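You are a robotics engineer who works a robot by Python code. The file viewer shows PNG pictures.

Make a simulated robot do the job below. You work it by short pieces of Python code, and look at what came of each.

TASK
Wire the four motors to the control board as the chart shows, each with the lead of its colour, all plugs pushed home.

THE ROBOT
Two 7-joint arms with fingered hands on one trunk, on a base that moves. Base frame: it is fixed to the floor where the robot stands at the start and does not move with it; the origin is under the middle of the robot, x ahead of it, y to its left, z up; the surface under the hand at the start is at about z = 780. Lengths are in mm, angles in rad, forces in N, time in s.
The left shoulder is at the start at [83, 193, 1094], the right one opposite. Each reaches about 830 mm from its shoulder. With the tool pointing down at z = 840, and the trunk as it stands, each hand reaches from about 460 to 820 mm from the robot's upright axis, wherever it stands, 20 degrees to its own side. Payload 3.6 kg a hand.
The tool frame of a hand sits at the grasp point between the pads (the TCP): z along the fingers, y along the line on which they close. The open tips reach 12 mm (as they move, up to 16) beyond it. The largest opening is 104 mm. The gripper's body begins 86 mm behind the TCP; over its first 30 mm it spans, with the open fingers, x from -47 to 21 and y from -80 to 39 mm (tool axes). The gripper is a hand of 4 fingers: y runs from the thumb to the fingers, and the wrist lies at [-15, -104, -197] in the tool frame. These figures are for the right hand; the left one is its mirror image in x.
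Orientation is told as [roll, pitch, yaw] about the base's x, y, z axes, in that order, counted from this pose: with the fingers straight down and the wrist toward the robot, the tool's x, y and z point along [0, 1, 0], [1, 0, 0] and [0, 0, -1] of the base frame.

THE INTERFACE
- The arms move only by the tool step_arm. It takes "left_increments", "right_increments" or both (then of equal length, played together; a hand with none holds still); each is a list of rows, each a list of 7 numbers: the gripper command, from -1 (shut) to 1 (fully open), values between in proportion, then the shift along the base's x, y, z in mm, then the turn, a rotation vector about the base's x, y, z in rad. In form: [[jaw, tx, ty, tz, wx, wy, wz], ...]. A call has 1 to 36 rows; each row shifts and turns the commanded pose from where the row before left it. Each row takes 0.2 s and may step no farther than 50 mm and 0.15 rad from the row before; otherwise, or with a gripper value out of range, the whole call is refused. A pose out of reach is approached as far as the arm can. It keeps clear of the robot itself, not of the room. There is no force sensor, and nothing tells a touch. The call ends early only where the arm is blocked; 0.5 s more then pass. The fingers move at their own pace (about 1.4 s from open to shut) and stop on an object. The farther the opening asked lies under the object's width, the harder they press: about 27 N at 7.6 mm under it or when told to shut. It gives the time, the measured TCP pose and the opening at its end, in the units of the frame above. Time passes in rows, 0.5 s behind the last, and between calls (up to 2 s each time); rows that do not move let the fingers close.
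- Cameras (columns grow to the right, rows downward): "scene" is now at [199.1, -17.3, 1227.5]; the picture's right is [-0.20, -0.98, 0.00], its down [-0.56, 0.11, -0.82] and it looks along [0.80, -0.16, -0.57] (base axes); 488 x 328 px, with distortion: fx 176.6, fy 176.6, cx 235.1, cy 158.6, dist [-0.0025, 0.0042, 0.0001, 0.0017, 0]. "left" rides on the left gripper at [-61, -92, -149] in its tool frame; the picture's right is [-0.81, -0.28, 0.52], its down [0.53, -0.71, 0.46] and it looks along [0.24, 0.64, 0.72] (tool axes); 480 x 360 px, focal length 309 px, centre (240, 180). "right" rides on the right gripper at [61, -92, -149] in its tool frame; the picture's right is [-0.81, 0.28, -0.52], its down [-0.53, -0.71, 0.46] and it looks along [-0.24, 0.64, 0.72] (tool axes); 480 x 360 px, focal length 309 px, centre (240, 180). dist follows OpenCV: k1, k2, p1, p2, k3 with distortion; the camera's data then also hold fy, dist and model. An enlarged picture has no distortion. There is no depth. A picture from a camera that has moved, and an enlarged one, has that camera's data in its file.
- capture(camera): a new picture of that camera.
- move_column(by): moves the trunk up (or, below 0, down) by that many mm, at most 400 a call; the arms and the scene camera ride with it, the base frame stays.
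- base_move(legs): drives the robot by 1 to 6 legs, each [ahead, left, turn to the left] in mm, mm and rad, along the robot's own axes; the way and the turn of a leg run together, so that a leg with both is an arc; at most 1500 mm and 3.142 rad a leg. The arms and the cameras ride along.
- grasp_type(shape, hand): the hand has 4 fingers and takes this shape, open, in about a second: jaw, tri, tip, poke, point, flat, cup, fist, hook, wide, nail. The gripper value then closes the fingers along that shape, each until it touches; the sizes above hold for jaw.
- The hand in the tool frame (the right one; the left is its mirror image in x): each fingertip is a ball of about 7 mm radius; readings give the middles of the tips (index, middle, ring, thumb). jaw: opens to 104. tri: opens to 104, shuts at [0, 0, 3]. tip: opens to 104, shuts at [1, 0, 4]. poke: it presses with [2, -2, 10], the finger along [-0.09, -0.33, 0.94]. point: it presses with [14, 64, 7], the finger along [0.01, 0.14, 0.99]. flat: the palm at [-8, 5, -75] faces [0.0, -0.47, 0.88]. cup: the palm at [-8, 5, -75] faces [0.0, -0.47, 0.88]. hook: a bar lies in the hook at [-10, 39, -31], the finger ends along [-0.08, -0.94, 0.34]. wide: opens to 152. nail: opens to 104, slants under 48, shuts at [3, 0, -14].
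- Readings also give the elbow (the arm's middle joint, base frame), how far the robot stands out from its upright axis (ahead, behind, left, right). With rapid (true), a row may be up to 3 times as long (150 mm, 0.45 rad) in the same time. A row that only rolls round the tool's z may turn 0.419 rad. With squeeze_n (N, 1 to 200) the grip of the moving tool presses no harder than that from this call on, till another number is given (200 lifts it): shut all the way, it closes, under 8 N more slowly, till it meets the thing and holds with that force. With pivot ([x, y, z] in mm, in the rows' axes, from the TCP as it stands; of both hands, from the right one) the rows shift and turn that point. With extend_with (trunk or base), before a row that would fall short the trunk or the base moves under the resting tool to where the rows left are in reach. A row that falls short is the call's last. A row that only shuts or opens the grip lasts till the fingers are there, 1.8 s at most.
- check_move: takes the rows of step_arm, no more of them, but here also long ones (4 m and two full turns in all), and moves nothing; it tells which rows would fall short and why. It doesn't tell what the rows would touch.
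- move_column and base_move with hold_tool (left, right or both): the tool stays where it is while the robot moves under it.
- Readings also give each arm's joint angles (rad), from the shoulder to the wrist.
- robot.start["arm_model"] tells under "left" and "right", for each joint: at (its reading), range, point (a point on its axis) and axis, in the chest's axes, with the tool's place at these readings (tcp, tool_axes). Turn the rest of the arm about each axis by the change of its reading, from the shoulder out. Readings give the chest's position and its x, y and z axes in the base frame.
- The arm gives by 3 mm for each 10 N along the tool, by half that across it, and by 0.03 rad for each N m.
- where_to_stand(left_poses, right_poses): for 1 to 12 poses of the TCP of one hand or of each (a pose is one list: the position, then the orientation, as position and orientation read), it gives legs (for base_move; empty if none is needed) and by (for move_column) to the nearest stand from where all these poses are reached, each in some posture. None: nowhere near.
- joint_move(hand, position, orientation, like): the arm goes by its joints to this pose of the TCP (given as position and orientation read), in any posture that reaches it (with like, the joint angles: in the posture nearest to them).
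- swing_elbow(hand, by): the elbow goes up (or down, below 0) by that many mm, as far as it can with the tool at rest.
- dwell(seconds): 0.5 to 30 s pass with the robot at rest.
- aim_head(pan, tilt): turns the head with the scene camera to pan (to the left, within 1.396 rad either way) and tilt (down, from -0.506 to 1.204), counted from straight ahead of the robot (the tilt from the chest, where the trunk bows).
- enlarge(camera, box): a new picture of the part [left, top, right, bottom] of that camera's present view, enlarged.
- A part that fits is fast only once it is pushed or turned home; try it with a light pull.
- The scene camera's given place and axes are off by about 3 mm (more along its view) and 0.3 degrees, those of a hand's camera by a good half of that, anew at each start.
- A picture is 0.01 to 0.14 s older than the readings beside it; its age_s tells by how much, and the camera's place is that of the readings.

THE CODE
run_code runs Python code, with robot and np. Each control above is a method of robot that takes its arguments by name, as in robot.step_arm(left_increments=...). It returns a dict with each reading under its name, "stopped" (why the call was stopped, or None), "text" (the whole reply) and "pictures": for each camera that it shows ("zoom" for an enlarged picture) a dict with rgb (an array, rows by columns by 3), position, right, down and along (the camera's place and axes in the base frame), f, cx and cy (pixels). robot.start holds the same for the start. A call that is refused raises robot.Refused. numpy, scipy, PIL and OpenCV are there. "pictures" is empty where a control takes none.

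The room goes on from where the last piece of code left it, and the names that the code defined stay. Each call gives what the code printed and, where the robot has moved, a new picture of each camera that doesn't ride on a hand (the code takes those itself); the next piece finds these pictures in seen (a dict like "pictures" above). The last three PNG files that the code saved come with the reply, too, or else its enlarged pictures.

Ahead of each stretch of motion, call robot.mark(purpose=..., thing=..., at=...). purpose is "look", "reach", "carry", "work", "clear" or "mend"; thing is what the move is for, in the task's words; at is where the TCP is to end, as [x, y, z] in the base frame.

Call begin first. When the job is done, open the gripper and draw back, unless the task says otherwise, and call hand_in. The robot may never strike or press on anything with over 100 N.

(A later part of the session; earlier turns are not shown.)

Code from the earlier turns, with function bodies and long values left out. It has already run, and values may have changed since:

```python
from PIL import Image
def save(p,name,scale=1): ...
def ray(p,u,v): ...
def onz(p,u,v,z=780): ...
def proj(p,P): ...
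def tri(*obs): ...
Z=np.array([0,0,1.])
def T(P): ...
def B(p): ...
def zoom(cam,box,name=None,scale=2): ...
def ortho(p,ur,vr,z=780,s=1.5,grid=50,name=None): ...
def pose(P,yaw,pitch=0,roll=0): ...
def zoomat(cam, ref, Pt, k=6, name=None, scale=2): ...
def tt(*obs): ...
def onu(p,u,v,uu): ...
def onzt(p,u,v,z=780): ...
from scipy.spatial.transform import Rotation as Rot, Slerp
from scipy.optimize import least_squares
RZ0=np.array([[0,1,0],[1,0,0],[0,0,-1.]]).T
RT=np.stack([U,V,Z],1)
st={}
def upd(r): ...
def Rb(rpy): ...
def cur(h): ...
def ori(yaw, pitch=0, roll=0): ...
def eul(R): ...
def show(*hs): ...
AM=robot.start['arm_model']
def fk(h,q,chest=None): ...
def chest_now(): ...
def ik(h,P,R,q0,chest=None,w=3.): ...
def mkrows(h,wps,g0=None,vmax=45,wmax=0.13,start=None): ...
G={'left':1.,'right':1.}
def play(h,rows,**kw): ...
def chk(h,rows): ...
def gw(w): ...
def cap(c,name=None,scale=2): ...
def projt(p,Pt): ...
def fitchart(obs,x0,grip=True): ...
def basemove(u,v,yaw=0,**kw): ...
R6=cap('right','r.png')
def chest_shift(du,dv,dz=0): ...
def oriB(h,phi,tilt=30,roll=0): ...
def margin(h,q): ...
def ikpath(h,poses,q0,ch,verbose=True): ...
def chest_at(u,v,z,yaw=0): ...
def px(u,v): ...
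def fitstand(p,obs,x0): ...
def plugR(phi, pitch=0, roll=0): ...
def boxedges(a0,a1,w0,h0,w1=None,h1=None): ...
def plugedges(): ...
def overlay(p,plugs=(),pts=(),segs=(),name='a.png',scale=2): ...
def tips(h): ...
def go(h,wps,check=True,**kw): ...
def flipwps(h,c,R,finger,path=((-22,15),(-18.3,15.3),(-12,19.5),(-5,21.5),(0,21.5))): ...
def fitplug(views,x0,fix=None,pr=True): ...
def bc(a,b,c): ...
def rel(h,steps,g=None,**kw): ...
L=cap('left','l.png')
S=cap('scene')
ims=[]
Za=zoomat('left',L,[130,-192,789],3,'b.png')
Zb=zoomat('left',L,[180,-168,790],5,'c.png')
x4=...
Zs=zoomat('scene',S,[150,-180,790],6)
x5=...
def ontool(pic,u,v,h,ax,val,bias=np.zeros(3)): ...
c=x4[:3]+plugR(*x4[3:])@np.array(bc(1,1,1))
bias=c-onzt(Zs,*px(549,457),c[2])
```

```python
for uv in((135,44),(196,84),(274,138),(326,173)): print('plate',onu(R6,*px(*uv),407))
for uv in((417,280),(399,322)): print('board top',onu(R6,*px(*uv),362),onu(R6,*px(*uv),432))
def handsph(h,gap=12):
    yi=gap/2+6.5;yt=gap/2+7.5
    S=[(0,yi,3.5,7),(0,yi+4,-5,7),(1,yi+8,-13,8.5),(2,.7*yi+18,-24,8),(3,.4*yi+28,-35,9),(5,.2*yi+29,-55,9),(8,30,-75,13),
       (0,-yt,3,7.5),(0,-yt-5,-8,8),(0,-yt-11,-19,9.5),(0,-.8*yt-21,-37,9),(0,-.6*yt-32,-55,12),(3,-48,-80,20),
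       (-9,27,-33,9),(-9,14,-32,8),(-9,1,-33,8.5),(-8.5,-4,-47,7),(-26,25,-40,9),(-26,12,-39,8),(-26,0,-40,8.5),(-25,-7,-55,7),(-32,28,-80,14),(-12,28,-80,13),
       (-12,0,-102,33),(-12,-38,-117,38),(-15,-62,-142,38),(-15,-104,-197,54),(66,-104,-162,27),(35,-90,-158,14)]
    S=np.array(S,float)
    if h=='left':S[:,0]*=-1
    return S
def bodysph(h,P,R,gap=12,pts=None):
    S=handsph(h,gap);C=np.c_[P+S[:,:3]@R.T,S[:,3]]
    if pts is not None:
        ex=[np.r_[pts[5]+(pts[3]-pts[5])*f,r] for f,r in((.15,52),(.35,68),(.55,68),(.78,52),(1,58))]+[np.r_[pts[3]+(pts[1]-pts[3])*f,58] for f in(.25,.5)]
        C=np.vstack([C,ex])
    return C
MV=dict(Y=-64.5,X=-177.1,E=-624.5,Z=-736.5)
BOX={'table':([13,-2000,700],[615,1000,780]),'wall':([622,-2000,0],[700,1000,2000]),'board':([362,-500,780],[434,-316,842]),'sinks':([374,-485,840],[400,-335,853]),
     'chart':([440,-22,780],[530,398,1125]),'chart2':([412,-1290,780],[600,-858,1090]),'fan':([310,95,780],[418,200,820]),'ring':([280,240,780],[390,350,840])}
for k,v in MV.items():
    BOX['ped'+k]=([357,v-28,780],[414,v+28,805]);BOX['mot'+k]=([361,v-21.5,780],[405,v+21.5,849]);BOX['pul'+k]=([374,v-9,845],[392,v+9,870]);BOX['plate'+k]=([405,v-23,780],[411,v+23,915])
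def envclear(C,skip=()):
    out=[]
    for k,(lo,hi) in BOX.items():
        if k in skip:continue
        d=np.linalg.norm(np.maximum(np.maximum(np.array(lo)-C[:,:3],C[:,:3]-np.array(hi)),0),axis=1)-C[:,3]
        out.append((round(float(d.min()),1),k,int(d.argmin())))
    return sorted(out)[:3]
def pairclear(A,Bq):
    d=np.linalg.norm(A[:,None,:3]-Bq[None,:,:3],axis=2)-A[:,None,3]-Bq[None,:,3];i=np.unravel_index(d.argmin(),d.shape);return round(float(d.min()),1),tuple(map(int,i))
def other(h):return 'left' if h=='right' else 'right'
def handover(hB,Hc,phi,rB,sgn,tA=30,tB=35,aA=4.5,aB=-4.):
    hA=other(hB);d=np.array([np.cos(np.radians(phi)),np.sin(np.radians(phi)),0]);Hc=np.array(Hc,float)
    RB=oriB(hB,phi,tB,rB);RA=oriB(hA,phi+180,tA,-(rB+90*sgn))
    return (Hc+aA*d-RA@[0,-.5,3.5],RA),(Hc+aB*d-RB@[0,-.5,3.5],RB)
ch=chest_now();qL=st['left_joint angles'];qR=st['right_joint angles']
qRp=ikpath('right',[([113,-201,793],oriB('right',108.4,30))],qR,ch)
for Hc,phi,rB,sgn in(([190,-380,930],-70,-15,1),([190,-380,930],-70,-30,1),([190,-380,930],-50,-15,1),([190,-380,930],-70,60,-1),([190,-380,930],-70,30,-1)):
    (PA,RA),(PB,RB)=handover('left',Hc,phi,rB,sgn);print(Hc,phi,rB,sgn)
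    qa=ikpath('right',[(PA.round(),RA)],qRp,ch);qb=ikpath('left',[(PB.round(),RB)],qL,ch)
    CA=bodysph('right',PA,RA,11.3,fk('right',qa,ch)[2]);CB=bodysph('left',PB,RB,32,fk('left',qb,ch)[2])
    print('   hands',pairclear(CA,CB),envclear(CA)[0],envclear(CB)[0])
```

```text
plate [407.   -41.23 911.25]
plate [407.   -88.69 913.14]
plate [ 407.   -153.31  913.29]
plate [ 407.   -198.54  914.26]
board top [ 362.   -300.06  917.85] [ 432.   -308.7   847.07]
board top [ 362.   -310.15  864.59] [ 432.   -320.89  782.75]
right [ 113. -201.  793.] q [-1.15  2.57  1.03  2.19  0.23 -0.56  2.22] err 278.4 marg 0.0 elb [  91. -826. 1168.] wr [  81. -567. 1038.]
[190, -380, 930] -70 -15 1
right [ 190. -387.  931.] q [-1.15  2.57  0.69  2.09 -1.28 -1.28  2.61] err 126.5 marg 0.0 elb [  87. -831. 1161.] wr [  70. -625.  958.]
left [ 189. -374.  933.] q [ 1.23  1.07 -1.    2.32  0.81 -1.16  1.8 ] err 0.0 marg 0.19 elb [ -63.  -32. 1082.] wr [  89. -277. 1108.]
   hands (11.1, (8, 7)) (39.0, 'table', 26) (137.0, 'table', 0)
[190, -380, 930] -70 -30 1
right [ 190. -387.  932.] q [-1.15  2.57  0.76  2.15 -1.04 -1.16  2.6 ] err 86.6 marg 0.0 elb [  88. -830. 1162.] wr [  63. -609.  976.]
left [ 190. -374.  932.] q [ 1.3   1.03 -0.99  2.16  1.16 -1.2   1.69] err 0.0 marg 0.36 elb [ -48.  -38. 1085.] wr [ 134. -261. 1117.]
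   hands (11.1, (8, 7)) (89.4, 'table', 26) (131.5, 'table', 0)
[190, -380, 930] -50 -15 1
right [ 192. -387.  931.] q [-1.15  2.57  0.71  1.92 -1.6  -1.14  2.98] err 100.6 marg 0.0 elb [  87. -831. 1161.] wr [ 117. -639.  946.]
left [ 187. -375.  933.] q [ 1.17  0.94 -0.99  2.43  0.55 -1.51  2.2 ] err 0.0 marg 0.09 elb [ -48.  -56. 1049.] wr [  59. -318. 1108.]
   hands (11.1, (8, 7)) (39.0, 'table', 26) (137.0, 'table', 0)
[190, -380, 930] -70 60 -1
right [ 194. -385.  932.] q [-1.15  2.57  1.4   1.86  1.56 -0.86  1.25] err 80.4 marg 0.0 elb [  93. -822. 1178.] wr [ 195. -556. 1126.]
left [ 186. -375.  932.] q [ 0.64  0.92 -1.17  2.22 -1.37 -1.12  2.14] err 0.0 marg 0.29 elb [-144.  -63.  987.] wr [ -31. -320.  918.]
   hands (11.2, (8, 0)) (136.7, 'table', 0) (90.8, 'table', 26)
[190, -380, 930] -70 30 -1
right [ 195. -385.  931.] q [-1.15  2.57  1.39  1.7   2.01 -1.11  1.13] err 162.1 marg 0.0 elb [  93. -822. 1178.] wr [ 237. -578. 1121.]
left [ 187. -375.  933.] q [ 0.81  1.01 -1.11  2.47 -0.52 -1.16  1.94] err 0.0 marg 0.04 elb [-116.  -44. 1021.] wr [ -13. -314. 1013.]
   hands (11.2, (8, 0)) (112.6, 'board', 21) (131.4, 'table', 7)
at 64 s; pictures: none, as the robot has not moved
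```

```python
QN={'left':np.array([1.0,.5,-.7,1.6,.2,-1.2,1.2]),'right':np.array([1.0,.5,-.7,1.6,.2,-1.2,1.2])}
def ikbest(h,P,R,ch,seeds=None):
    best=None;lo,hi=np.array(AM[h]['range']).T;rng=np.random.default_rng(0)
    seeds=seeds or [QN[h]]+[np.array([1,.5,s*.8,1.6,t,-1.2,w]) for s in(-1,1) for t in(-1.2,1.2) for w in(-1.5,1.5)]
    for q0 in seeds:
        def f(q):
            p,Rt,_=fk(h,q,ch);m=np.minimum(q-lo,hi-q)
            return np.r_[p-P,300*Rot.from_matrix(Rt@R.T).as_rotvec(),4*np.maximum(0,.5-m),.4*(q[:3]-QN[h][:3])]
        s=least_squares(f,np.clip(q0,lo+.01,hi-.01),bounds=(lo,hi),max_nfev=60)
        if best is None or s.cost<best[0]:best=(s.cost,s.x,np.linalg.norm(s.fun[:6]))
    return best[1],best[2]
def rep(h,P,R,ch,gap=12,**kw):
    q,e=ikbest(h,np.array(P,float),R,ch,**kw);pts=fk(h,q,ch)[2];C=bodysph(h,np.array(P,float),R,gap,pts)
    print(' ',h,'q',q,'err',round(e,1),'marg',round(margin(h,q).min(),2),'elb',pts[3].round(),'wr',pts[5].round(),envclear(C,skip=('table',))[:2]);return q,C
rep('right',[113,-201,793],oriB('right',108.4,30),ch)
for Hc,phi,rB,sgn in(([190,-420,930],-70,-15,1),([190,-420,930],-70,-35,1),([190,-420,930],-50,-25,1),([190,-420,930],-70,60,-1)):
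    (PA,RA),(PB,RB)=handover('left',Hc,phi,rB,sgn);print(Hc,phi,rB,sgn)
    qa,CA=rep('right',PA,RA,ch);qb,CB=rep('left',PB,RB,ch,32);print('   hands',pairclear(CA,CB))
rows=mkrows('right',[([150,-500,1000],oriB('right',100,20),None),([113,-201,850],oriB('right',108.4,30),None)])
print(len(rows));chk('right',rows)
```

```text
right q [ 1.19 -0.07 -1.51  1.52  0.19 -0.99  1.55] err 0.0 marg 0.34 elb [  22. -628.  964.] wr [  49. -340.  956.] [(192.8, 'pedX', 21), (194.2, 'motX', 21)]
[190, -420, 930] -70 -15 1
  right q [ 0.43  0.38 -0.66  1.85  0.08  0.4   0.36] err 0.0 marg 0.67 elb [-169. -778.  895.] wr [  54. -595.  873.] [(182.1, 'board', 7), (189.3, 'sinks', 7)]
  left q [ 0.91  0.7  -0.61  2.32  0.65 -1.51  1.6 ] err 0.0 marg 0.19 elb [ -62. -106.  979.] wr [  89. -317. 1107.] [(163.9, 'board', 2), (168.7, 'sinks', 2)]
   hands (11.3, (8, 7))
[190, -420, 930] -70 -35 1
  right q [ 0.65  0.61 -0.92  2.09 -1.   -0.28  1.79] err 0.0 marg 0.42 elb [-113. -840.  933.] wr [  46. -598.  940.] [(183.9, 'board', 0), (189.1, 'sinks', 0)]
  left q [ 1.08  0.74 -0.66  2.11  1.08 -1.51  1.65] err 0.0 marg 0.41 elb [ -32.  -96. 1010.] wr [ 149. -295. 1117.] [(153.9, 'board', 4), (158.2, 'sinks', 4)]
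   hands (11.3, (8, 7))
[190, -420, 930] -50 -25 1
  right q [ 0.72  0.58 -0.81  1.8  -0.25  0.41  1.1 ] err 0.0 marg 0.71 elb [ -93. -833.  935.] wr [ 117. -635.  906.] [(177.6, 'board', 19), (182.5, 'sinks', 19)]
  left q [ 1.23  0.83 -0.99  2.34  0.72 -1.52  2.24] err 0.0 marg 0.17 elb [ -22.  -79. 1041.] wr [  84. -338. 1115.] [(168.7, 'board', 2), (174.4, 'sinks', 2)]
   hands (11.3, (8, 7))
[190, -420, 930] -70 60 -1
  right q [ 1.43  0.36 -0.99  1.7   1.21 -1.51  1.06] err 0.0 marg 0.49 elb [  74. -765. 1039.] wr [ 224. -533. 1126.] [(142.0, 'sinks', 21), (142.3, 'board', 21)]
  left q [ 0.51  0.73 -1.03  2.2  -1.4  -1.    1.99] err 0.0 marg 0.31 elb [-165. -105.  944.] wr [ -31. -360.  918.] [(188.1, 'board', 0), (192.7, 'sinks', 0)]
   hands (11.4, (8, 0))
16
right hand would fall short: row 5, 7, 13, 14, 15, 16 (row 5: joint 4 at its end (1 is at the shoulder); short by 43.0 mm and 0.052 rad; another posture of the arm reaches the last pose; with extend_with the robot looks for a place from which the rows are in reach)
right fingertips at the last pose, as now bent (base frame): [[718.0, 17.0, 851.0], [717.0, 3.0, 841.0], [716.0, -14.0, 836.0], [601.0, 23.0, 848.0]]
at 64 s; pictures: scene
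```

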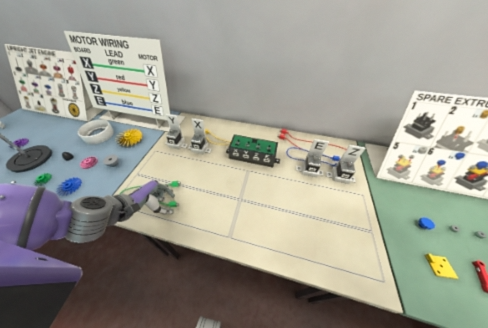

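```python
def padrows(a,b,ha,hb):
    n=max(len(a),len(b));f=lambda r,h:r+[[r[-1][0] if r else G[h],0,0,0,0,0,0]]*(n-len(r));return f(a,ha),f(b,hb)
def rows2(Lw,Rw,delayL=0,delayR=0):
    a=[[G['left'],0,0,0,0,0,0]]*delayL+mkrows('left',Lw);b=[[G['right'],0,0,0,0,0,0]]*delayR+mkrows('right',Rw)
    return padrows(a,b,'left','right')
def sim(a=None,b=None,skip=('table',),every=1):
    ch=chest_now();S_={h:[*cur(h),np.array(st[h+'_joint angles'])] for h in('left','right')};n=len(a or b);worst={'pair':(1e9,),'left':(1e9,),'right':(1e9,)};err={'left':0,'right':0}
    for i in range(n):
        C={}
        for h,rows in(('left',a),('right',b)):
            p,R,q=S_[h];g=G[h]
            if rows:
                r=rows[i];p=p+RT.T@r[1:4];R=Rot.from_rotvec(RT.T@r[4:7]).as_matrix()@R;g=r[0]
                q,e1,e2=ik(h,p,R,q,ch);err[h]=max(err[h],e1+300*e2);S_[h]=[p,R,q]
            C[h]=bodysph(h,p,R,max(11,(g+1)*52),fk(h,q,ch)[2])
            worst[h]=min(worst[h],envclear(C[h],skip)[0]+(i,))
        worst['pair']=min(worst['pair'],pairclear(C['left'],C['right'])+(i,))
    print('sim',n,worst,'ikerr',{k:round(v,1) for k,v in err.items()})
    for h in S_:print('   ',h,S_[h][2],'elb',fk(h,S_[h][2],ch)[2][3].round())
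def chk2(a,b):
    t=robot.check_move(left_increments=a[:36],right_increments=b[:36])['text'];ok='short' not in t
    print('reach ok' if ok else t.split('fingertips')[0]);return ok
def play2(a,b,**kw):
    for i in range(0,len(a),36):
        r=upd(robot.step_arm(left_increments=a[i:i+36],right_increments=b[i:i+36],**kw));G['left']=a[i:i+36][-1][0];G['right']=b[i:i+36][-1][0]
        if r['stopped']:print('STOPPED',r['stopped']);break
    return r
def dvec(phi):return np.array([np.cos(np.radians(phi)),np.sin(np.radians(phi)),0])
pl,Rl=cur('left')
RA0=oriB('right',x4[3]+180,30);PA0=x4[:3]+4.5*dvec(x4[3])-RA0@[0,-.5,3.5];PA0[2]=789.3+3.03
Lw=[(pl+[0,5,50],None,gw(34),30),([235,-130,1000],oriB('left',-70,35,-20),gw(34),40)]
Rw=[([260,-690,1030],oriB('right',95,12),gw(60),48),([230,-420,930],oriB('right',104,25),gw(30),48),(PA0-45*RA0[:,2],RA0,gw(30),40)]
a,b=rows2(Lw,Rw);sim(a,b);chk2(a,b)
```

```text
sim 19 {'pair': (137.5, (7, 6), 18), 'left': (157.8, 'plateY', 2, 7), 'right': (133.1, 'board', 0, 11)} ikerr {'left': np.float64(0.0), 'right': np.float64(238.2)}
    left [-0.1   2.49 -0.34  1.74  0.56  0.51  2.61] elb [ -44.  -96. 1384.]
    right [-1.15  2.57  1.08  2.19  0.31 -0.59  2.16] elb [  91. -825. 1169.]
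right hand would fall short: row 12, 13, 14, 15, 16, 17, 18, 19 (row 12: joint 1, 2 at its end (1 is at the shoulder); short by 9.0 mm and 0.0 rad; another posture of the arm reaches the last pose; with extend_with the robot looks for a place from which the rows are in reach)
left
at 64 s; pictures: scene
```

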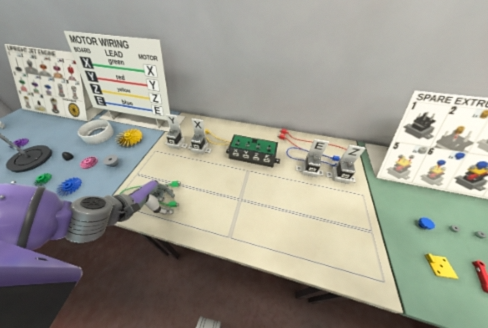

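```python
def simj(h,q1,q0=None,otherC=None,skip=()):
    ch=chest_now();q0=np.array(st[h+'_joint angles']) if q0 is None else q0;w=(1e9,);wp=(1e9,);tr=[]
    if otherC is None:
        o=other(h);p,R,pts=fk(o,st[o+'_joint angles'],ch);otherC=bodysph(o,p,R,30,pts)
    for f in np.linspace(0,1,11):
        p,R,pts=fk(h,q0+(q1-q0)*f,ch);C=bodysph(h,p,R,35,pts);w=min(w,envclear(C,skip)[0]+(f,));wp=min(wp,pairclear(C,otherC)+(f,));tr.append(p.round())
    print('simj',h,w,wp,np.array(tr[::2]).tolist())
def rpy(R): return [float(v) for v in Rot.from_matrix(RT@R@RZ0.T).as_euler('xyz')]
def jmove(h,P,R,like=None):
    kw={} if like is None else dict(like=[float(v) for v in like])
    return upd(robot.joint_move(hand=h,position=[float(v) for v in B(P)],orientation=rpy(R),**kw))
PLw=np.array([225,-200,1000.]);RLw=oriB('left',-70,35,-25)
qLw,CLw=rep('left',PLw,RLw,ch,34)
q0,_,_=ik('left',pl+[0,5,60],Rl,np.array(st['left_joint angles']),ch)
simj('left',qLw,q0)
PRw=PA0-75*RA0[:,2];qRw,CRw=rep('right',PRw,RA0,ch,100)
simj('right',qRw,otherC=CLw)
print(pairclear(CLw,rep('right',PA0,RA0,ch,30)[1]))
```

```text
left q [ 0.95  1.17 -0.28  1.89  1.46 -1.37  1.09] err 0.0 marg 0.63 elb [-109.   -9. 1093.] wr [ 154.  -92. 1183.] [(162.9, 'plateX', 4), (166.1, 'pulX', 2)]
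simj left (75.5, 'table', 7, np.float64(0.0)) (554.9, (27, 27), np.float64(0.0)) [[111.0, -193.0, 866.0], [176.0, -156.0, 882.0], [215.0, -133.0, 900.0], [234.0, -134.0, 920.0], [236.0, -160.0, 950.0], [225.0, -200.0, 1000.0]]
  right q [ 1.25  0.05 -1.41  1.76  0.31 -1.15  1.49] err 0.0 marg 0.45 elb [  42. -663.  978.] wr [  62. -378. 1021.] [(166.6, 'motX', 2), (172.3, 'pedX', 2)]
simj right (67.2, 'table', 7, np.float64(1.0)) (82.7, (6, 7), np.float64(1.0)) [[133.0, -840.0, 1108.0], [189.0, -791.0, 1016.0], [230.0, -682.0, 935.0], [239.0, -531.0, 885.0], [203.0, -371.0, 865.0], [126.0, -239.0, 857.0]]
  right q [ 1.19 -0.06 -1.51  1.52  0.19 -0.99  1.55] err 0.0 marg 0.34 elb [  22. -630.  964.] wr [  50. -342.  956.] [(192.2, 'pedX', 21), (193.8, 'motX', 21)]
(119.0, (7, 23))
at 64 s; pictures: none, as the robot has not moved
```

```python
robot.mark(purpose='clear',thing='plug of the green lead',at=list(B(PLw)))
go('left',[(pl+[0,5,60],None,gw(34),25)])
jmove('left',PLw,RLw,qLw)
robot.mark(purpose='reach',thing='plug of the green lead',at=list(B(PA0)))
upd(robot.grasp_type(shape='tip',hand='right'));G['right']=1.
jmove('right',PRw,RA0,qRw);show()
Rr=cap('right','r.png');Za=zoomat('right',Rr,x4[:3],4);overlay(Za,[(x4[:3],plugR(*x4[3:]))],name='a.png')
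S=cap('scene');zoomat('scene',S,[140,-120,790],3,'b.png')
```

```text
left p [ 225.52 -199.92  999.8 ] ypr [ 20.23  25.1  -35.07] w 32.2 q [0.946, 1.171, -0.272, 1.89, 1.454, -1.372, 1.1] elb [-106.28   -6.39 1095.1 ]
right p [ 125.77 -239.02  857.2 ] ypr [18.22 -0.29 30.25] w 98.5 q [1.234, 0.049, -1.396, 1.766, 0.291, -1.155, 1.48] elb [  40.7  -660.88  976.3 ]
base [-253.49 -486.03] 0.016 chest [-205.67 -487.7  1203.4 ] pitch 0.413 stopped None t 72.1
at 72 s; pictures: scene, r.png, a.png, b.png
```

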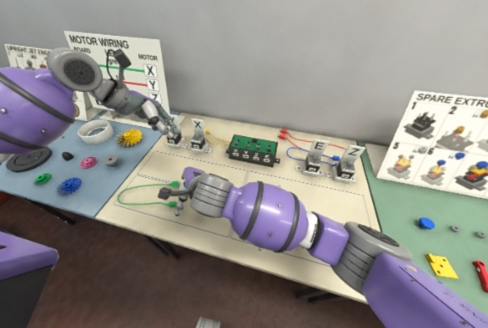

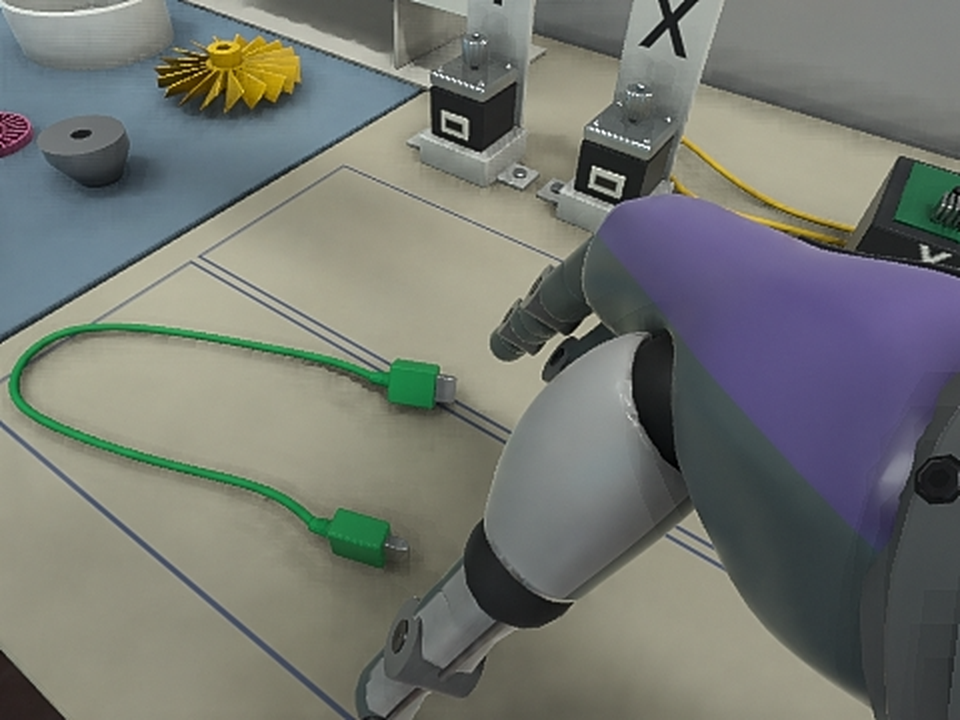

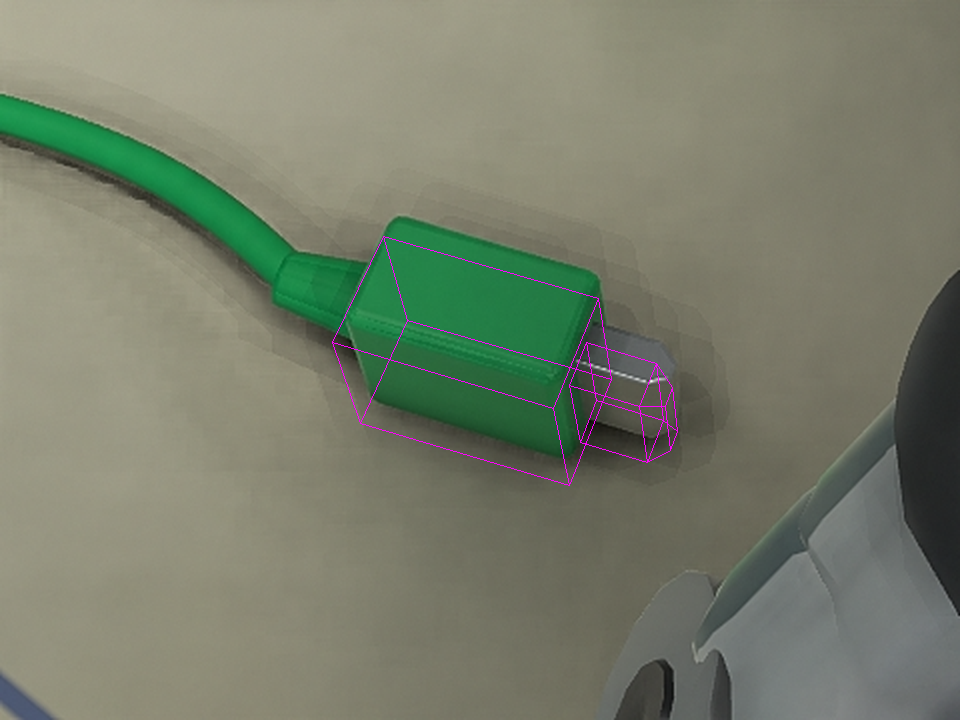

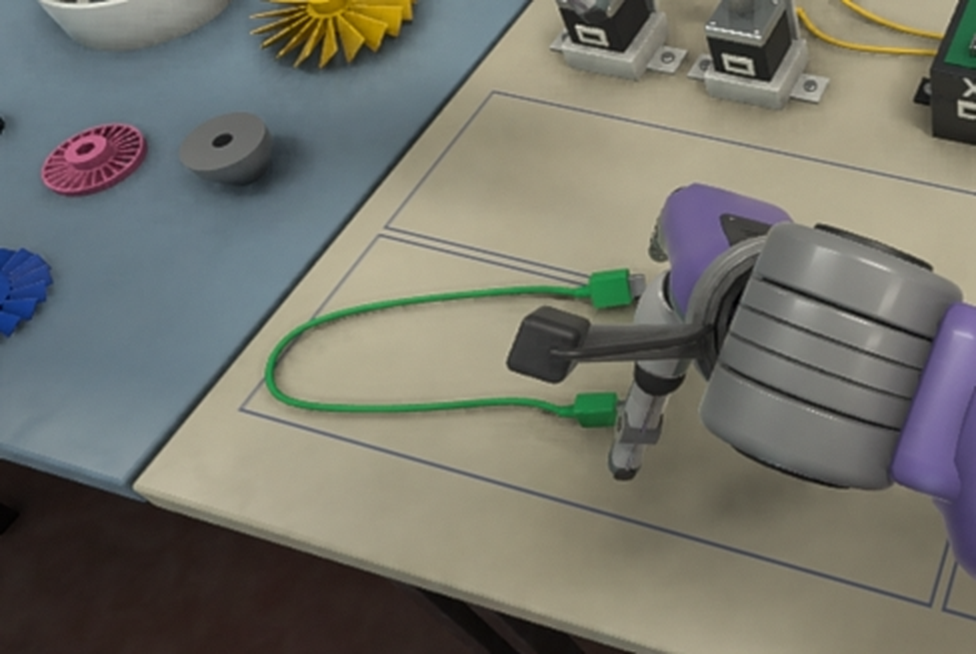

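```python
x6=fitplug([(Za,[(bc(-1,1,-1),(396,212)),(bc(1,1,-1),(604,273)),(bc(1,1,1),(558,383)),(bc(-1,1,1),(344,318)),(bc(-1,-1,1),(372,402)),(bc(1,-1,1),(572,461))])],[112,-197,789,-71,0,90],{2:789,4:0,5:90})
CAL=[]  # pictures for calibration: (hand, pic, P, R)
def keep(h,pic,tag): CAL.append((h,pic,*cur(h),tag))
keep('right',zoomat('right',Rr,[361,MV['X'],815.3],6),'mX');keep('right',zoomat('right',Rr,[361,MV['Y'],815.3],6),'mY')
c=x6[:3]*.6+x4[:3]*.4;ph=x6[3]
RA0=oriB('right',ph+180,30);PA0=c+4.5*dvec(ph)-RA0@[0,-.5,3.5];PA0[2]=789.3+3.03
robot.mark(purpose='reach',thing='plug of the green lead',at=list(B(PA0)))
go('right',[(PA0-40*RA0[:,2],RA0,gw(40),12),(PA0-12*RA0[:,2],None,gw(32),10),(PA0,None,None,6)]);show('right');print(st['right_fingertips'],PA0)
Rr=cap('right');Za=zoomat('right',Rr,c,4);overlay(Za,[(x6[:3],plugR(*x6[3:]))],[tips('right')[0],tips('right')[3]],name='a.png')
```

```text
fit [ 114.02 -196.31  789.    -72.08   -0.     90.  ] maxres 0.35
right p [ 114.89 -202.02  793.  ] ypr [18.28  0.46 29.68] w 30.8 q [1.189, -0.061, -1.508, 1.517, 0.197, -0.998, 1.553] elb [  22.83 -631.75  964.9 ]
base [-253.49 -486.03] 0.016 chest [-205.66 -487.48 1203.3 ] pitch 0.413 stopped None t 74.2
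[[-0.1, 22.6, 3.3], [-8.8, -4.4, -47.2], [-25.0, -7.1, -55.3], [-0.6, -23.9, 2.5]] [ 115.47 -202.53  792.33]
at 74 s; pictures: scene, a.png
```

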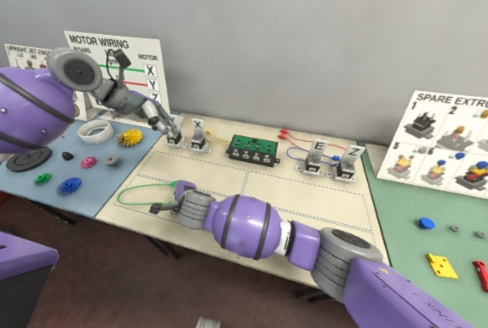

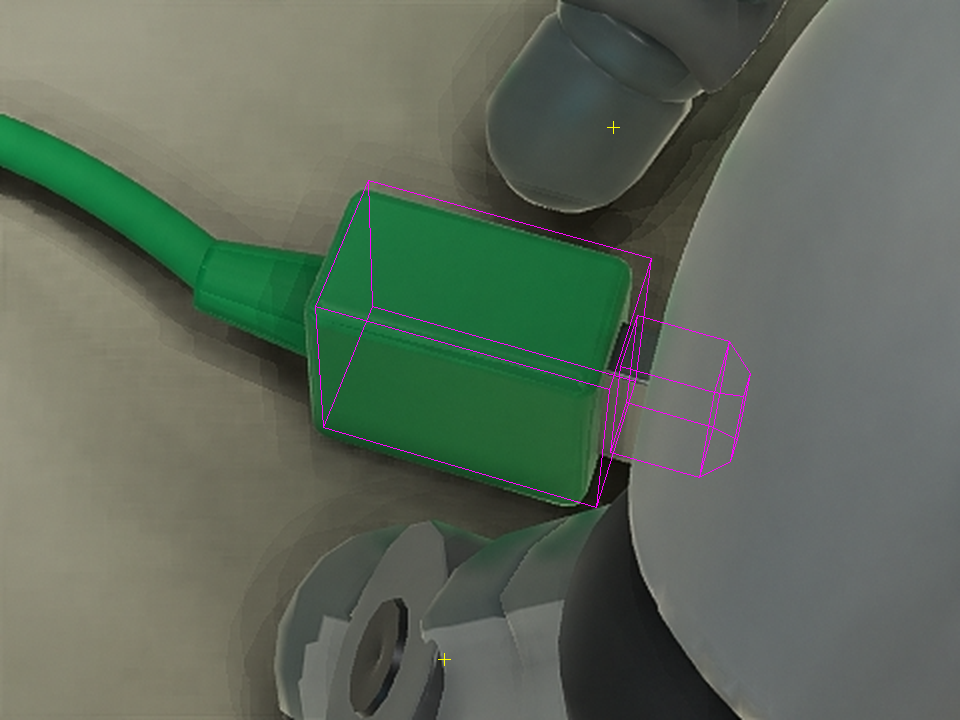

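```python
keep('right',zoomat('right',Rr,[361,MV['X'],815.3],6),'mX');keep('right',zoomat('right',Rr,[361,MV['Y'],815.3],6),'mY')
rel('right',[dvec(ph)*2.3-Z*.4])
play('right',[[-1,0,0,0,0,0,0]]);show('right');print(st['right_fingertips'])
Rr=cap('right');Za=zoomat('right',Rr,c,4);overlay(Za,[(x6[:3],plugR(*x6[3:]))],[tips('right')[0],tips('right')[3]],name='a.png')
```

```text
right p [ 115.75 -203.94  793.  ] ypr [18.22  0.11 29.74] w 19.0 q [1.189, -0.054, -1.508, 1.522, 0.195, -0.997, 1.552] elb [  24.27 -631.54  964.2 ]
base [-253.49 -486.03] 0.016 chest [-205.71 -487.61 1203.3 ] pitch 0.413 stopped None t 75.5
[[1.0, 15.9, 5.0], [-8.8, -4.4, -47.2], [-25.0, -7.1, -55.3], [0.7, -18.3, 3.1]]
at 76 s; pictures: scene, a.png
```

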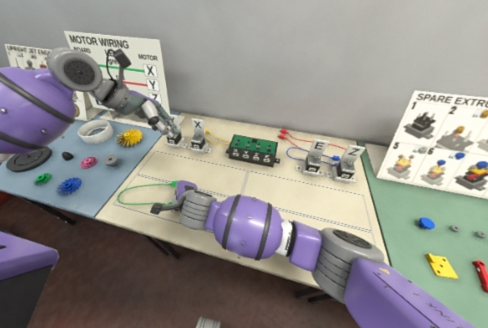

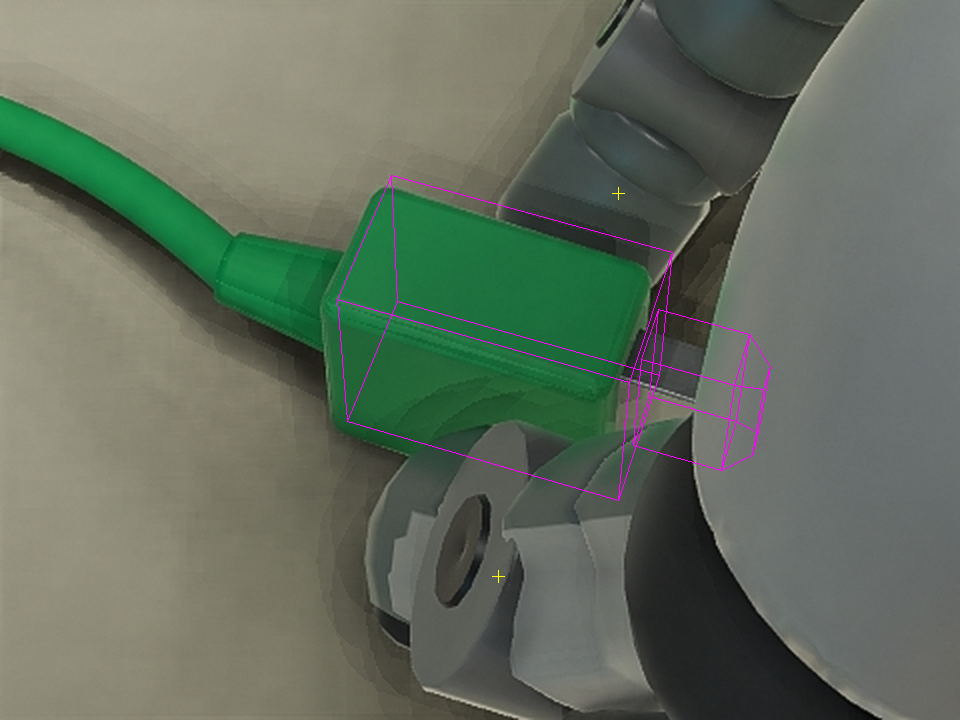

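```python
upd(robot.dwell(seconds=.5));show('right');print(st['right_fingertips'])
Za=zoomat('right',Rr,c,4);overlay(Za,[],[tips('right')[0],tips('right')[3]],name='a.png');cap('left','l.png')
```

```text
right p [ 114.53 -204.38  791.  ] ypr [18.16  0.4  29.68] w 8.5 q [1.189, -0.056, -1.508, 1.522, 0.199, -0.998, 1.55] elb [  24.27 -631.54  964.2 ]
base [-253.49 -486.03] 0.016 chest [-205.84 -487.56 1203.3 ] pitch 0.413 stopped None t 76.4
[[2.4, 7.4, 3.7], [-9.0, -3.9, -50.1], [-25.1, -7.2, -58.1], [1.2, -13.7, 1.9]]
at 76 s; pictures: scene, a.png, l.png
```

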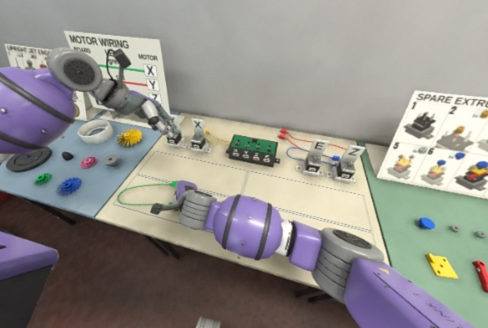

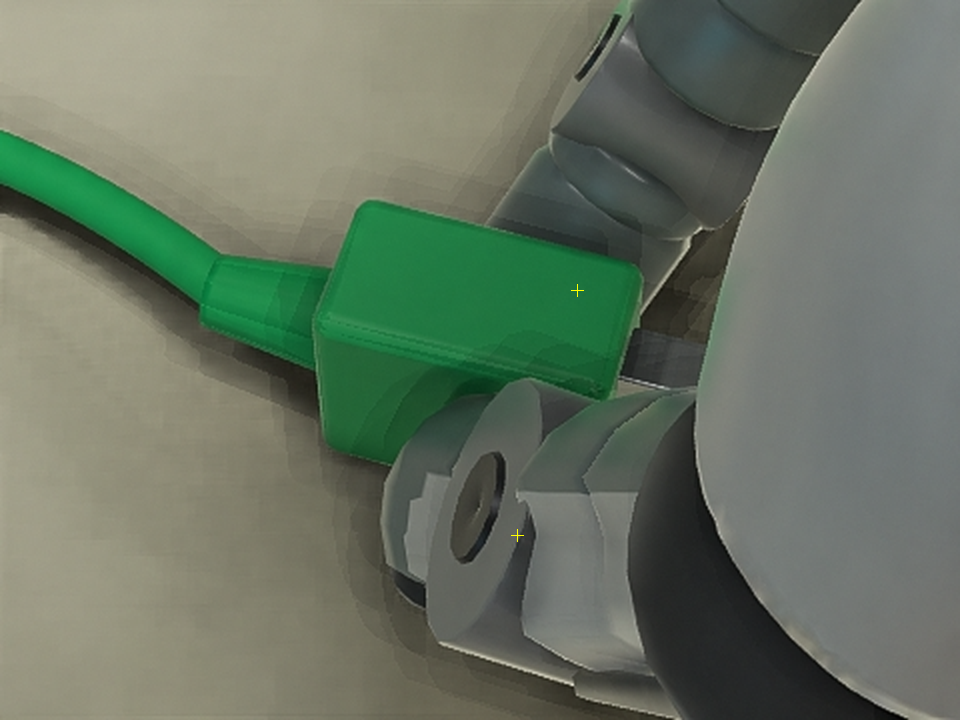

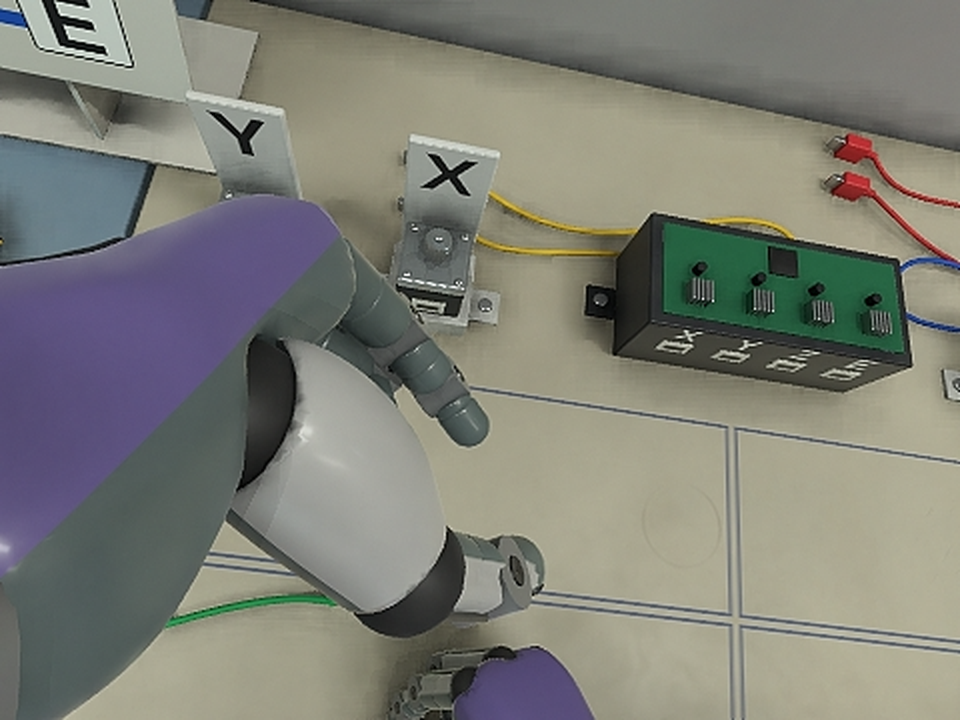

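```python
xa=fitplug([(Za,[(bc(-1,1,-1),(363,196)),(bc(1,1,-1),(648,266)),(bc(1,1,1),(608,404)),(bc(-1,1,1),(311,324)),(bc(-1,-1,1),(322,451))])],[112,-197,789,-71,0,90],{2:(789,1),4:(0,.2),5:(90,.1)})
def inhand(h,x):
    p,R=cur(h);return R.T@(x[:3]-p),R.T@plugR(*x[3:])
cA,RpA=inhand('right',xa);print(cA,RpA)
Hc=np.array([190,-400,930.])
(PA,RA),(PB,RB)=handover('left',Hc,-70,-35,1)
pr,Rr_=cur('right')
Rw=[(pr+[3,-8,25],None,-1,12),(PA,RA,-1,22)]
Lw=[(PB-60*RB[:,2],RB,gw(34),22)]
a,b=rows2(Lw,Rw,delayL=5);sim(a,b)
robot.mark(purpose='carry',thing='plug of the green lead (to the other hand, turning it flat)',at=list(B(PA)))
if chk2(a,b):play2(a,b);show()
Ll=cap('left','l.png');Rr=cap('right','r.png');S=cap('scene');zoomat('scene',S,[170,-330,880],2.5,'b.png')
```

```text
fit [ 111.05 -196.02  789.03  -70.4    -0.09   89.13] maxres 0.24
[ 6.87 -0.69  6.19] [[-0.87  0.5  -0.02]
 [ 0.03  0.01 -1.  ]
 [-0.5  -0.87 -0.02]]
sim 14 {'pair': (30.3, (7, 4), 12), 'left': (161.9, 'plateX', 4, 6), 'right': (183.6, 'board', 0, 12)} ikerr {'left': np.float64(0.0), 'right': np.float64(0.0)}
    left [ 1.12  0.86 -0.53  2.05  1.26 -1.54  1.52] elb [ -42.  -66. 1041.]
    right [ 0.92  0.66 -1.25  2.06 -1.12 -0.51  2.03] elb [ -57. -847.  963.]
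reach ok
left p [ 203.92 -351.86  973.2 ] ypr [ 19.88  34.89 -35.18] w 32.2 q [1.115, 0.859, -0.527, 2.054, 1.258, -1.543, 1.52] elb [ -38.14  -65.71 1038.  ]
right p [ 189.39 -407.68  934.1 ] ypr [ 19.82 -54.95  30.31] w 9.2 q [0.935, 0.668, -1.262, 2.07, -1.119, -0.524, 2.044] elb [ -53.96 -848.1   965.  ]
base [-253.49 -486.03] 0.016 chest [-205.75 -487.52 1203.3 ] pitch 0.413 stopped None t 79.7
at 80 s; pictures: scene, l.png, r.png, b.png
```

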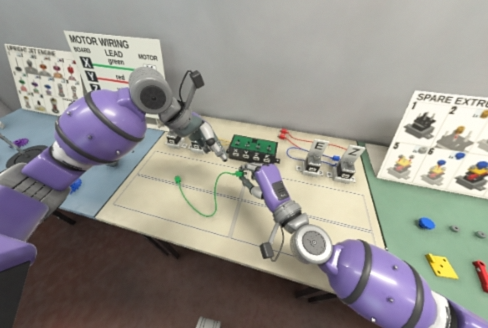

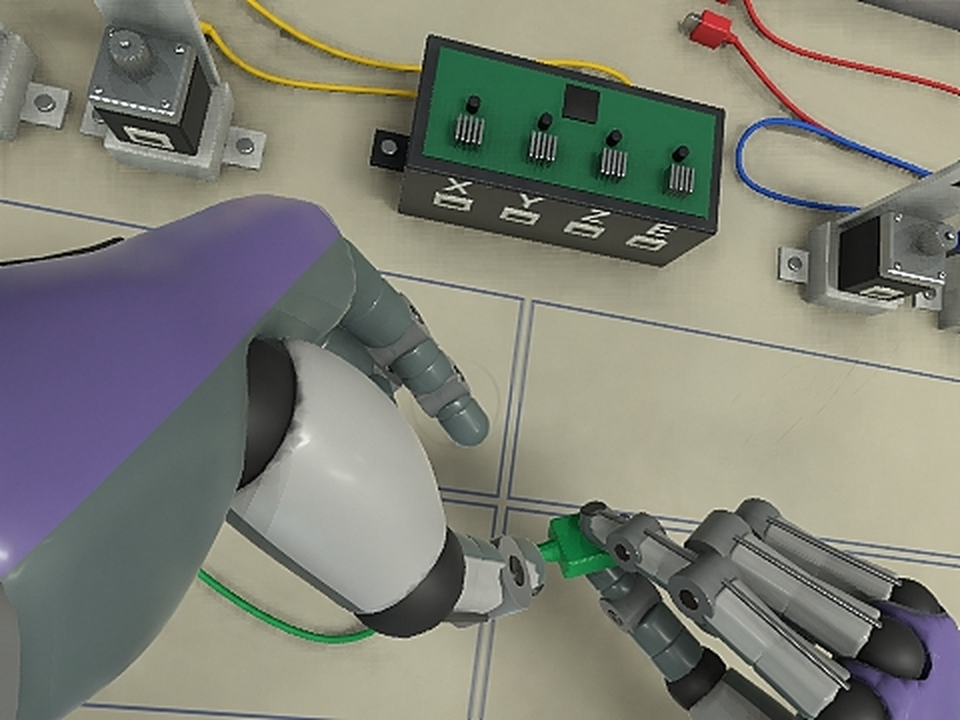

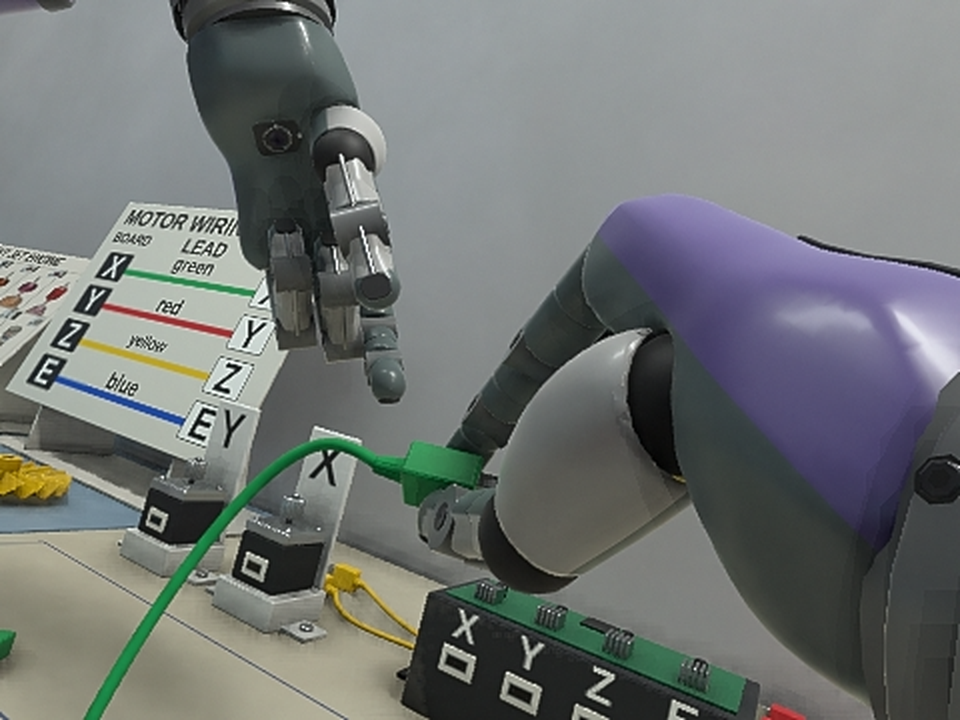

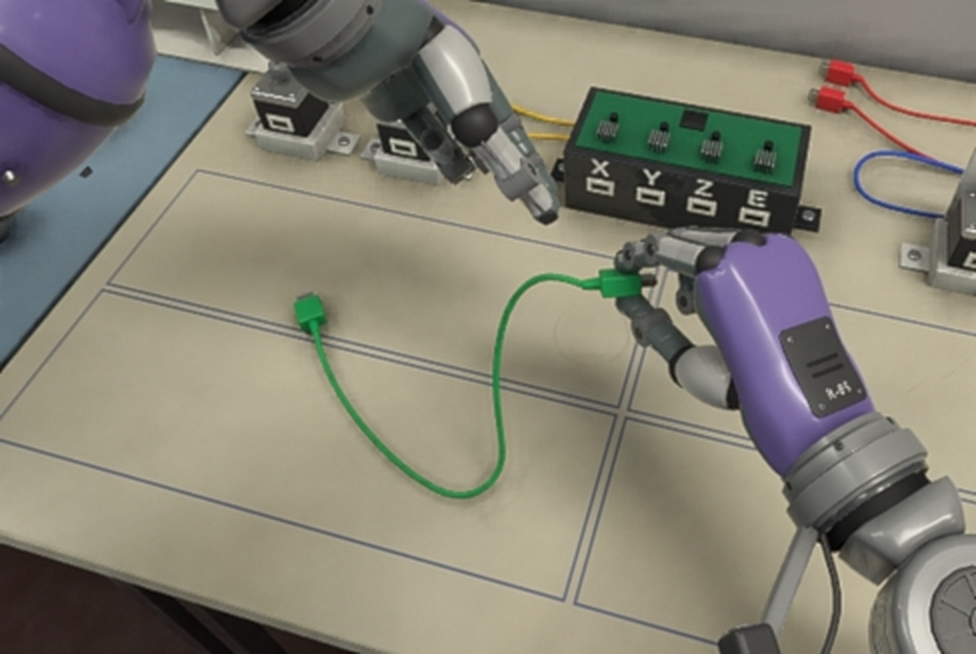

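```python
pr,Rr_=cur('right');cpl=pr+Rr_@cA;Rpl=Rr_@RpA
ZL=zoomat('left',Ll,cpl,6);ZR=zoomat('right',Rr,cpl+[0,5,12],3)
overlay(ZL,[(cpl,Rpl)],[tips('right')[0],tips('right')[3]],name='a.png');overlay(ZR,[(cpl,Rpl)],[tips('left')[0],tips('left')[3]],name='b.png')
print(cpl,Rot.from_matrix(Rpl).as_euler('xyz',degrees=True))
SV={'mY':-64.5,'mX':-177.1,'bX':-346.2,'bY':-387.2,'bZ':-428.2,'bE':-469.2,'mE':-624.5,'mZ':-736.5}
for k in('mX','bX','bE','mE'):keep('left',zoomat('left',Ll,[361.5,SV[k],815.3],6),k)
for k in('mY','mX','bX','bY'):keep('right',zoomat('right',Rr,[361.5,SV[k],815.3],6),k)
zoomat('scene',S,[185,-170,786],6,'c.png')
```

```text
[ 187.4  -398.78  932.46] [144.48  -0.88 -68.91]
at 80 s; pictures: a.png, b.png, c.png
```

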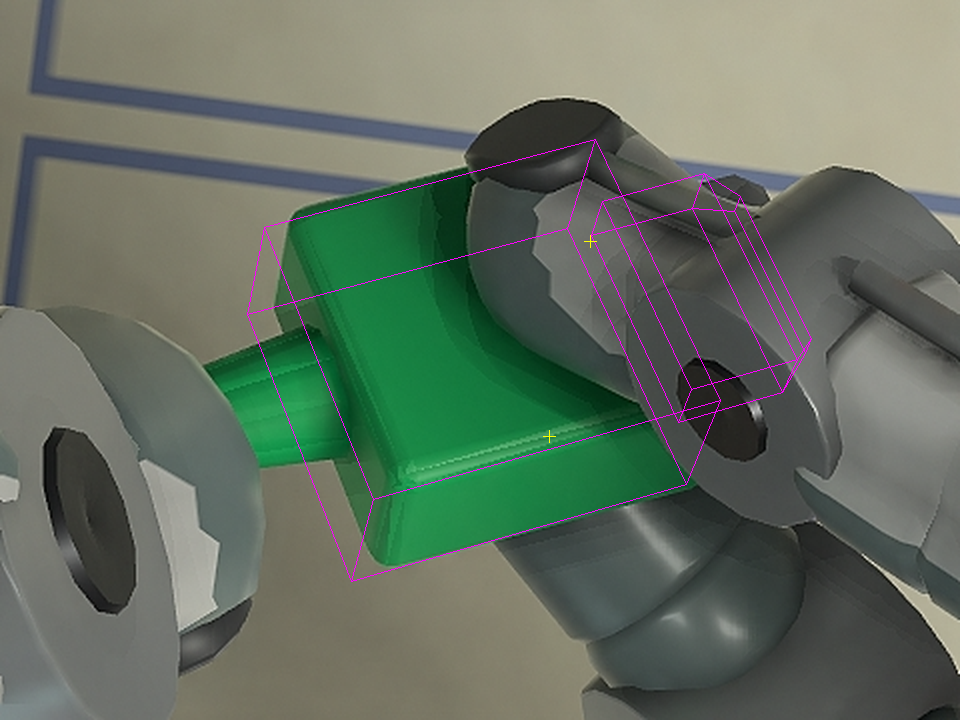

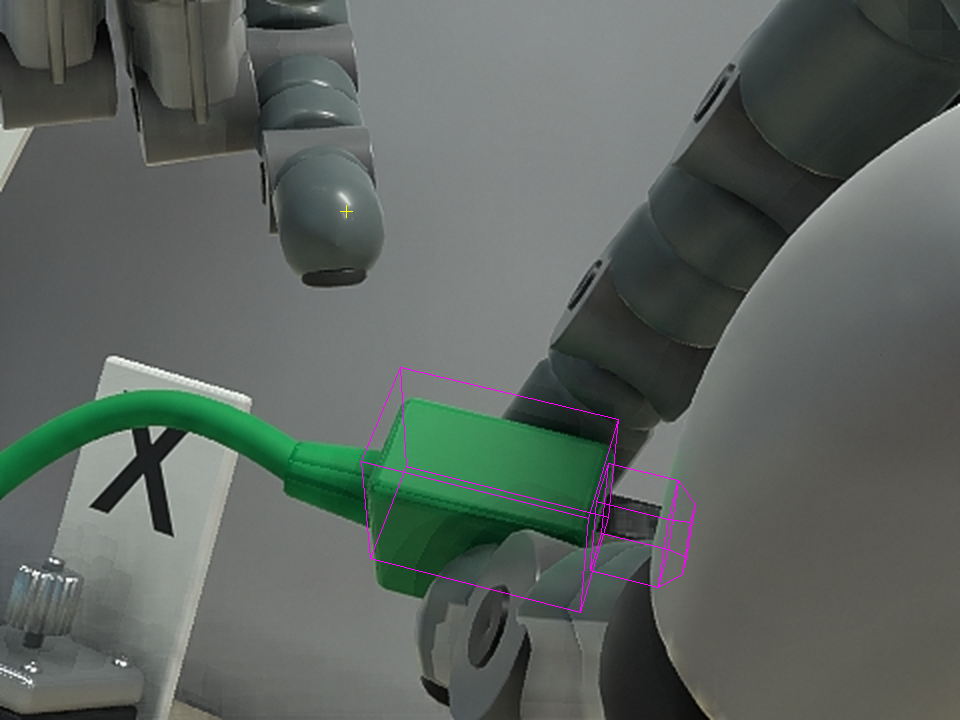

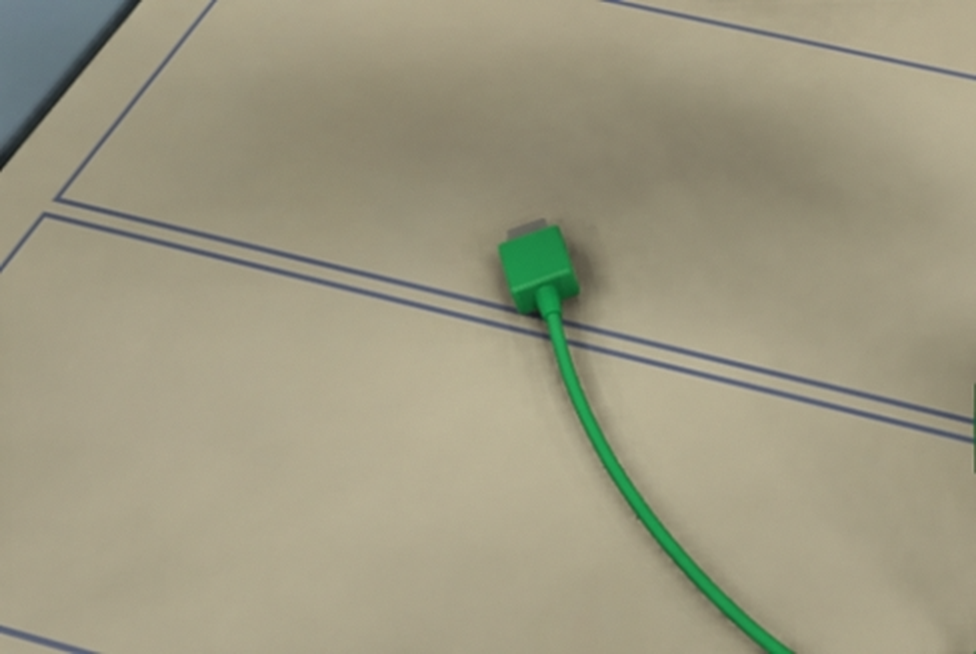

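```python
x0=np.r_[cpl,Rot.from_matrix(Rpl).as_euler('xyz',degrees=True)[::-1]]
for a_ in(-1,1):
  for b_ in(-1,1):
    for c_ in(-1,1):print((a_,b_,c_),projt(ZL,cpl+Rpl@bc(a_,b_,c_))*2,projt(ZR,cpl+Rpl@bc(a_,b_,c_))*2)
```

```text
(-1, -1, -1) [263.76 226.74] [405.9  465.99]
(-1, -1, 1) [246.65 314.37] [370.22 558.04]
(-1, 1, -1) [373.45 498.76] [400.08 366.51]
(-1, 1, 1) [351.38 580.92] [361.41 461.42]
(1, -1, -1) [594.72 138.64] [608.42 516.73]
(1, -1, 1) [566.5  227.66] [580.31 612.24]
(1, 1, -1) [719.84 400.33] [617.73 419.46]
(1, 1, 1) [685.62 484.43] [587.82 518.26]
at 80 s; pictures: none, as the robot has not moved
```

```python
oL=[(bc(-1,-1,-1),(289,210)),(bc(-1,-1,1),(272,297)),(bc(-1,1,-1),(400,484)),(bc(-1,1,1),(380,570))]
oR=[(bc(-1,1,-1),(408,395)),(bc(-1,1,1),(367,486)),(bc(-1,-1,1),(378,589)),(bc(1,1,-1),(620,444)),(bc(1,1,1),(590,541))]
xL=fitplug([(ZL,oL)],x0,{3:(x0[3],.1),4:(x0[4],.1),5:(x0[5],.1),2:(x0[2],.1)})
xR=fitplug([(ZR,oR)],x0,{3:(x0[3],.1),4:(x0[4],.1),5:(x0[5],.1),0:(x0[0],.1)})
xJ=fitplug([(ZL,oL),(ZR,oR)],x0,{3:(x0[3],.2),4:(x0[4],.2),5:(x0[5],.2)})
overlay(ZL,[(xL[:3],plugR(*xL[3:]))],name='a.png');overlay(ZR,[(xR[:3],plugR(*xR[3:]))],name='b.png')
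pl,Rl=cur('left');print('plug in left tool frame',[Rl.T@(x[:3]-pl) for x in(xL,xR,xJ)])
print(st['left_fingertips'],st['right_fingertips'])
```

```text
fit [ 188.7  -399.68  934.28  -68.7    -1.28  144.65] maxres 0.21
fit [ 189.29 -399.07  929.86  -70.78   -1.55  142.12] maxres 0.24
fit [ 187.55 -400.67  930.35  -71.26   -1.3   143.88] maxres 1.15
plug in left tool frame [array([-4.05, -2.81, 63.31]), array([-1.92,  0.34, 65.7 ]), array([-2.17, -1.73, 66.92])]
[[-0.6, 24.0, 3.4], [8.5, -4.2, -47.2], [24.4, -7.3, -55.8], [-0.2, -24.2, 3.4]] [[0.7, 8.4, 4.1], [-9.0, -1.7, -58.7], [-25.2, -4.0, -65.3], [1.2, -13.7, 1.9]]
at 80 s; pictures: a.png, b.png
```

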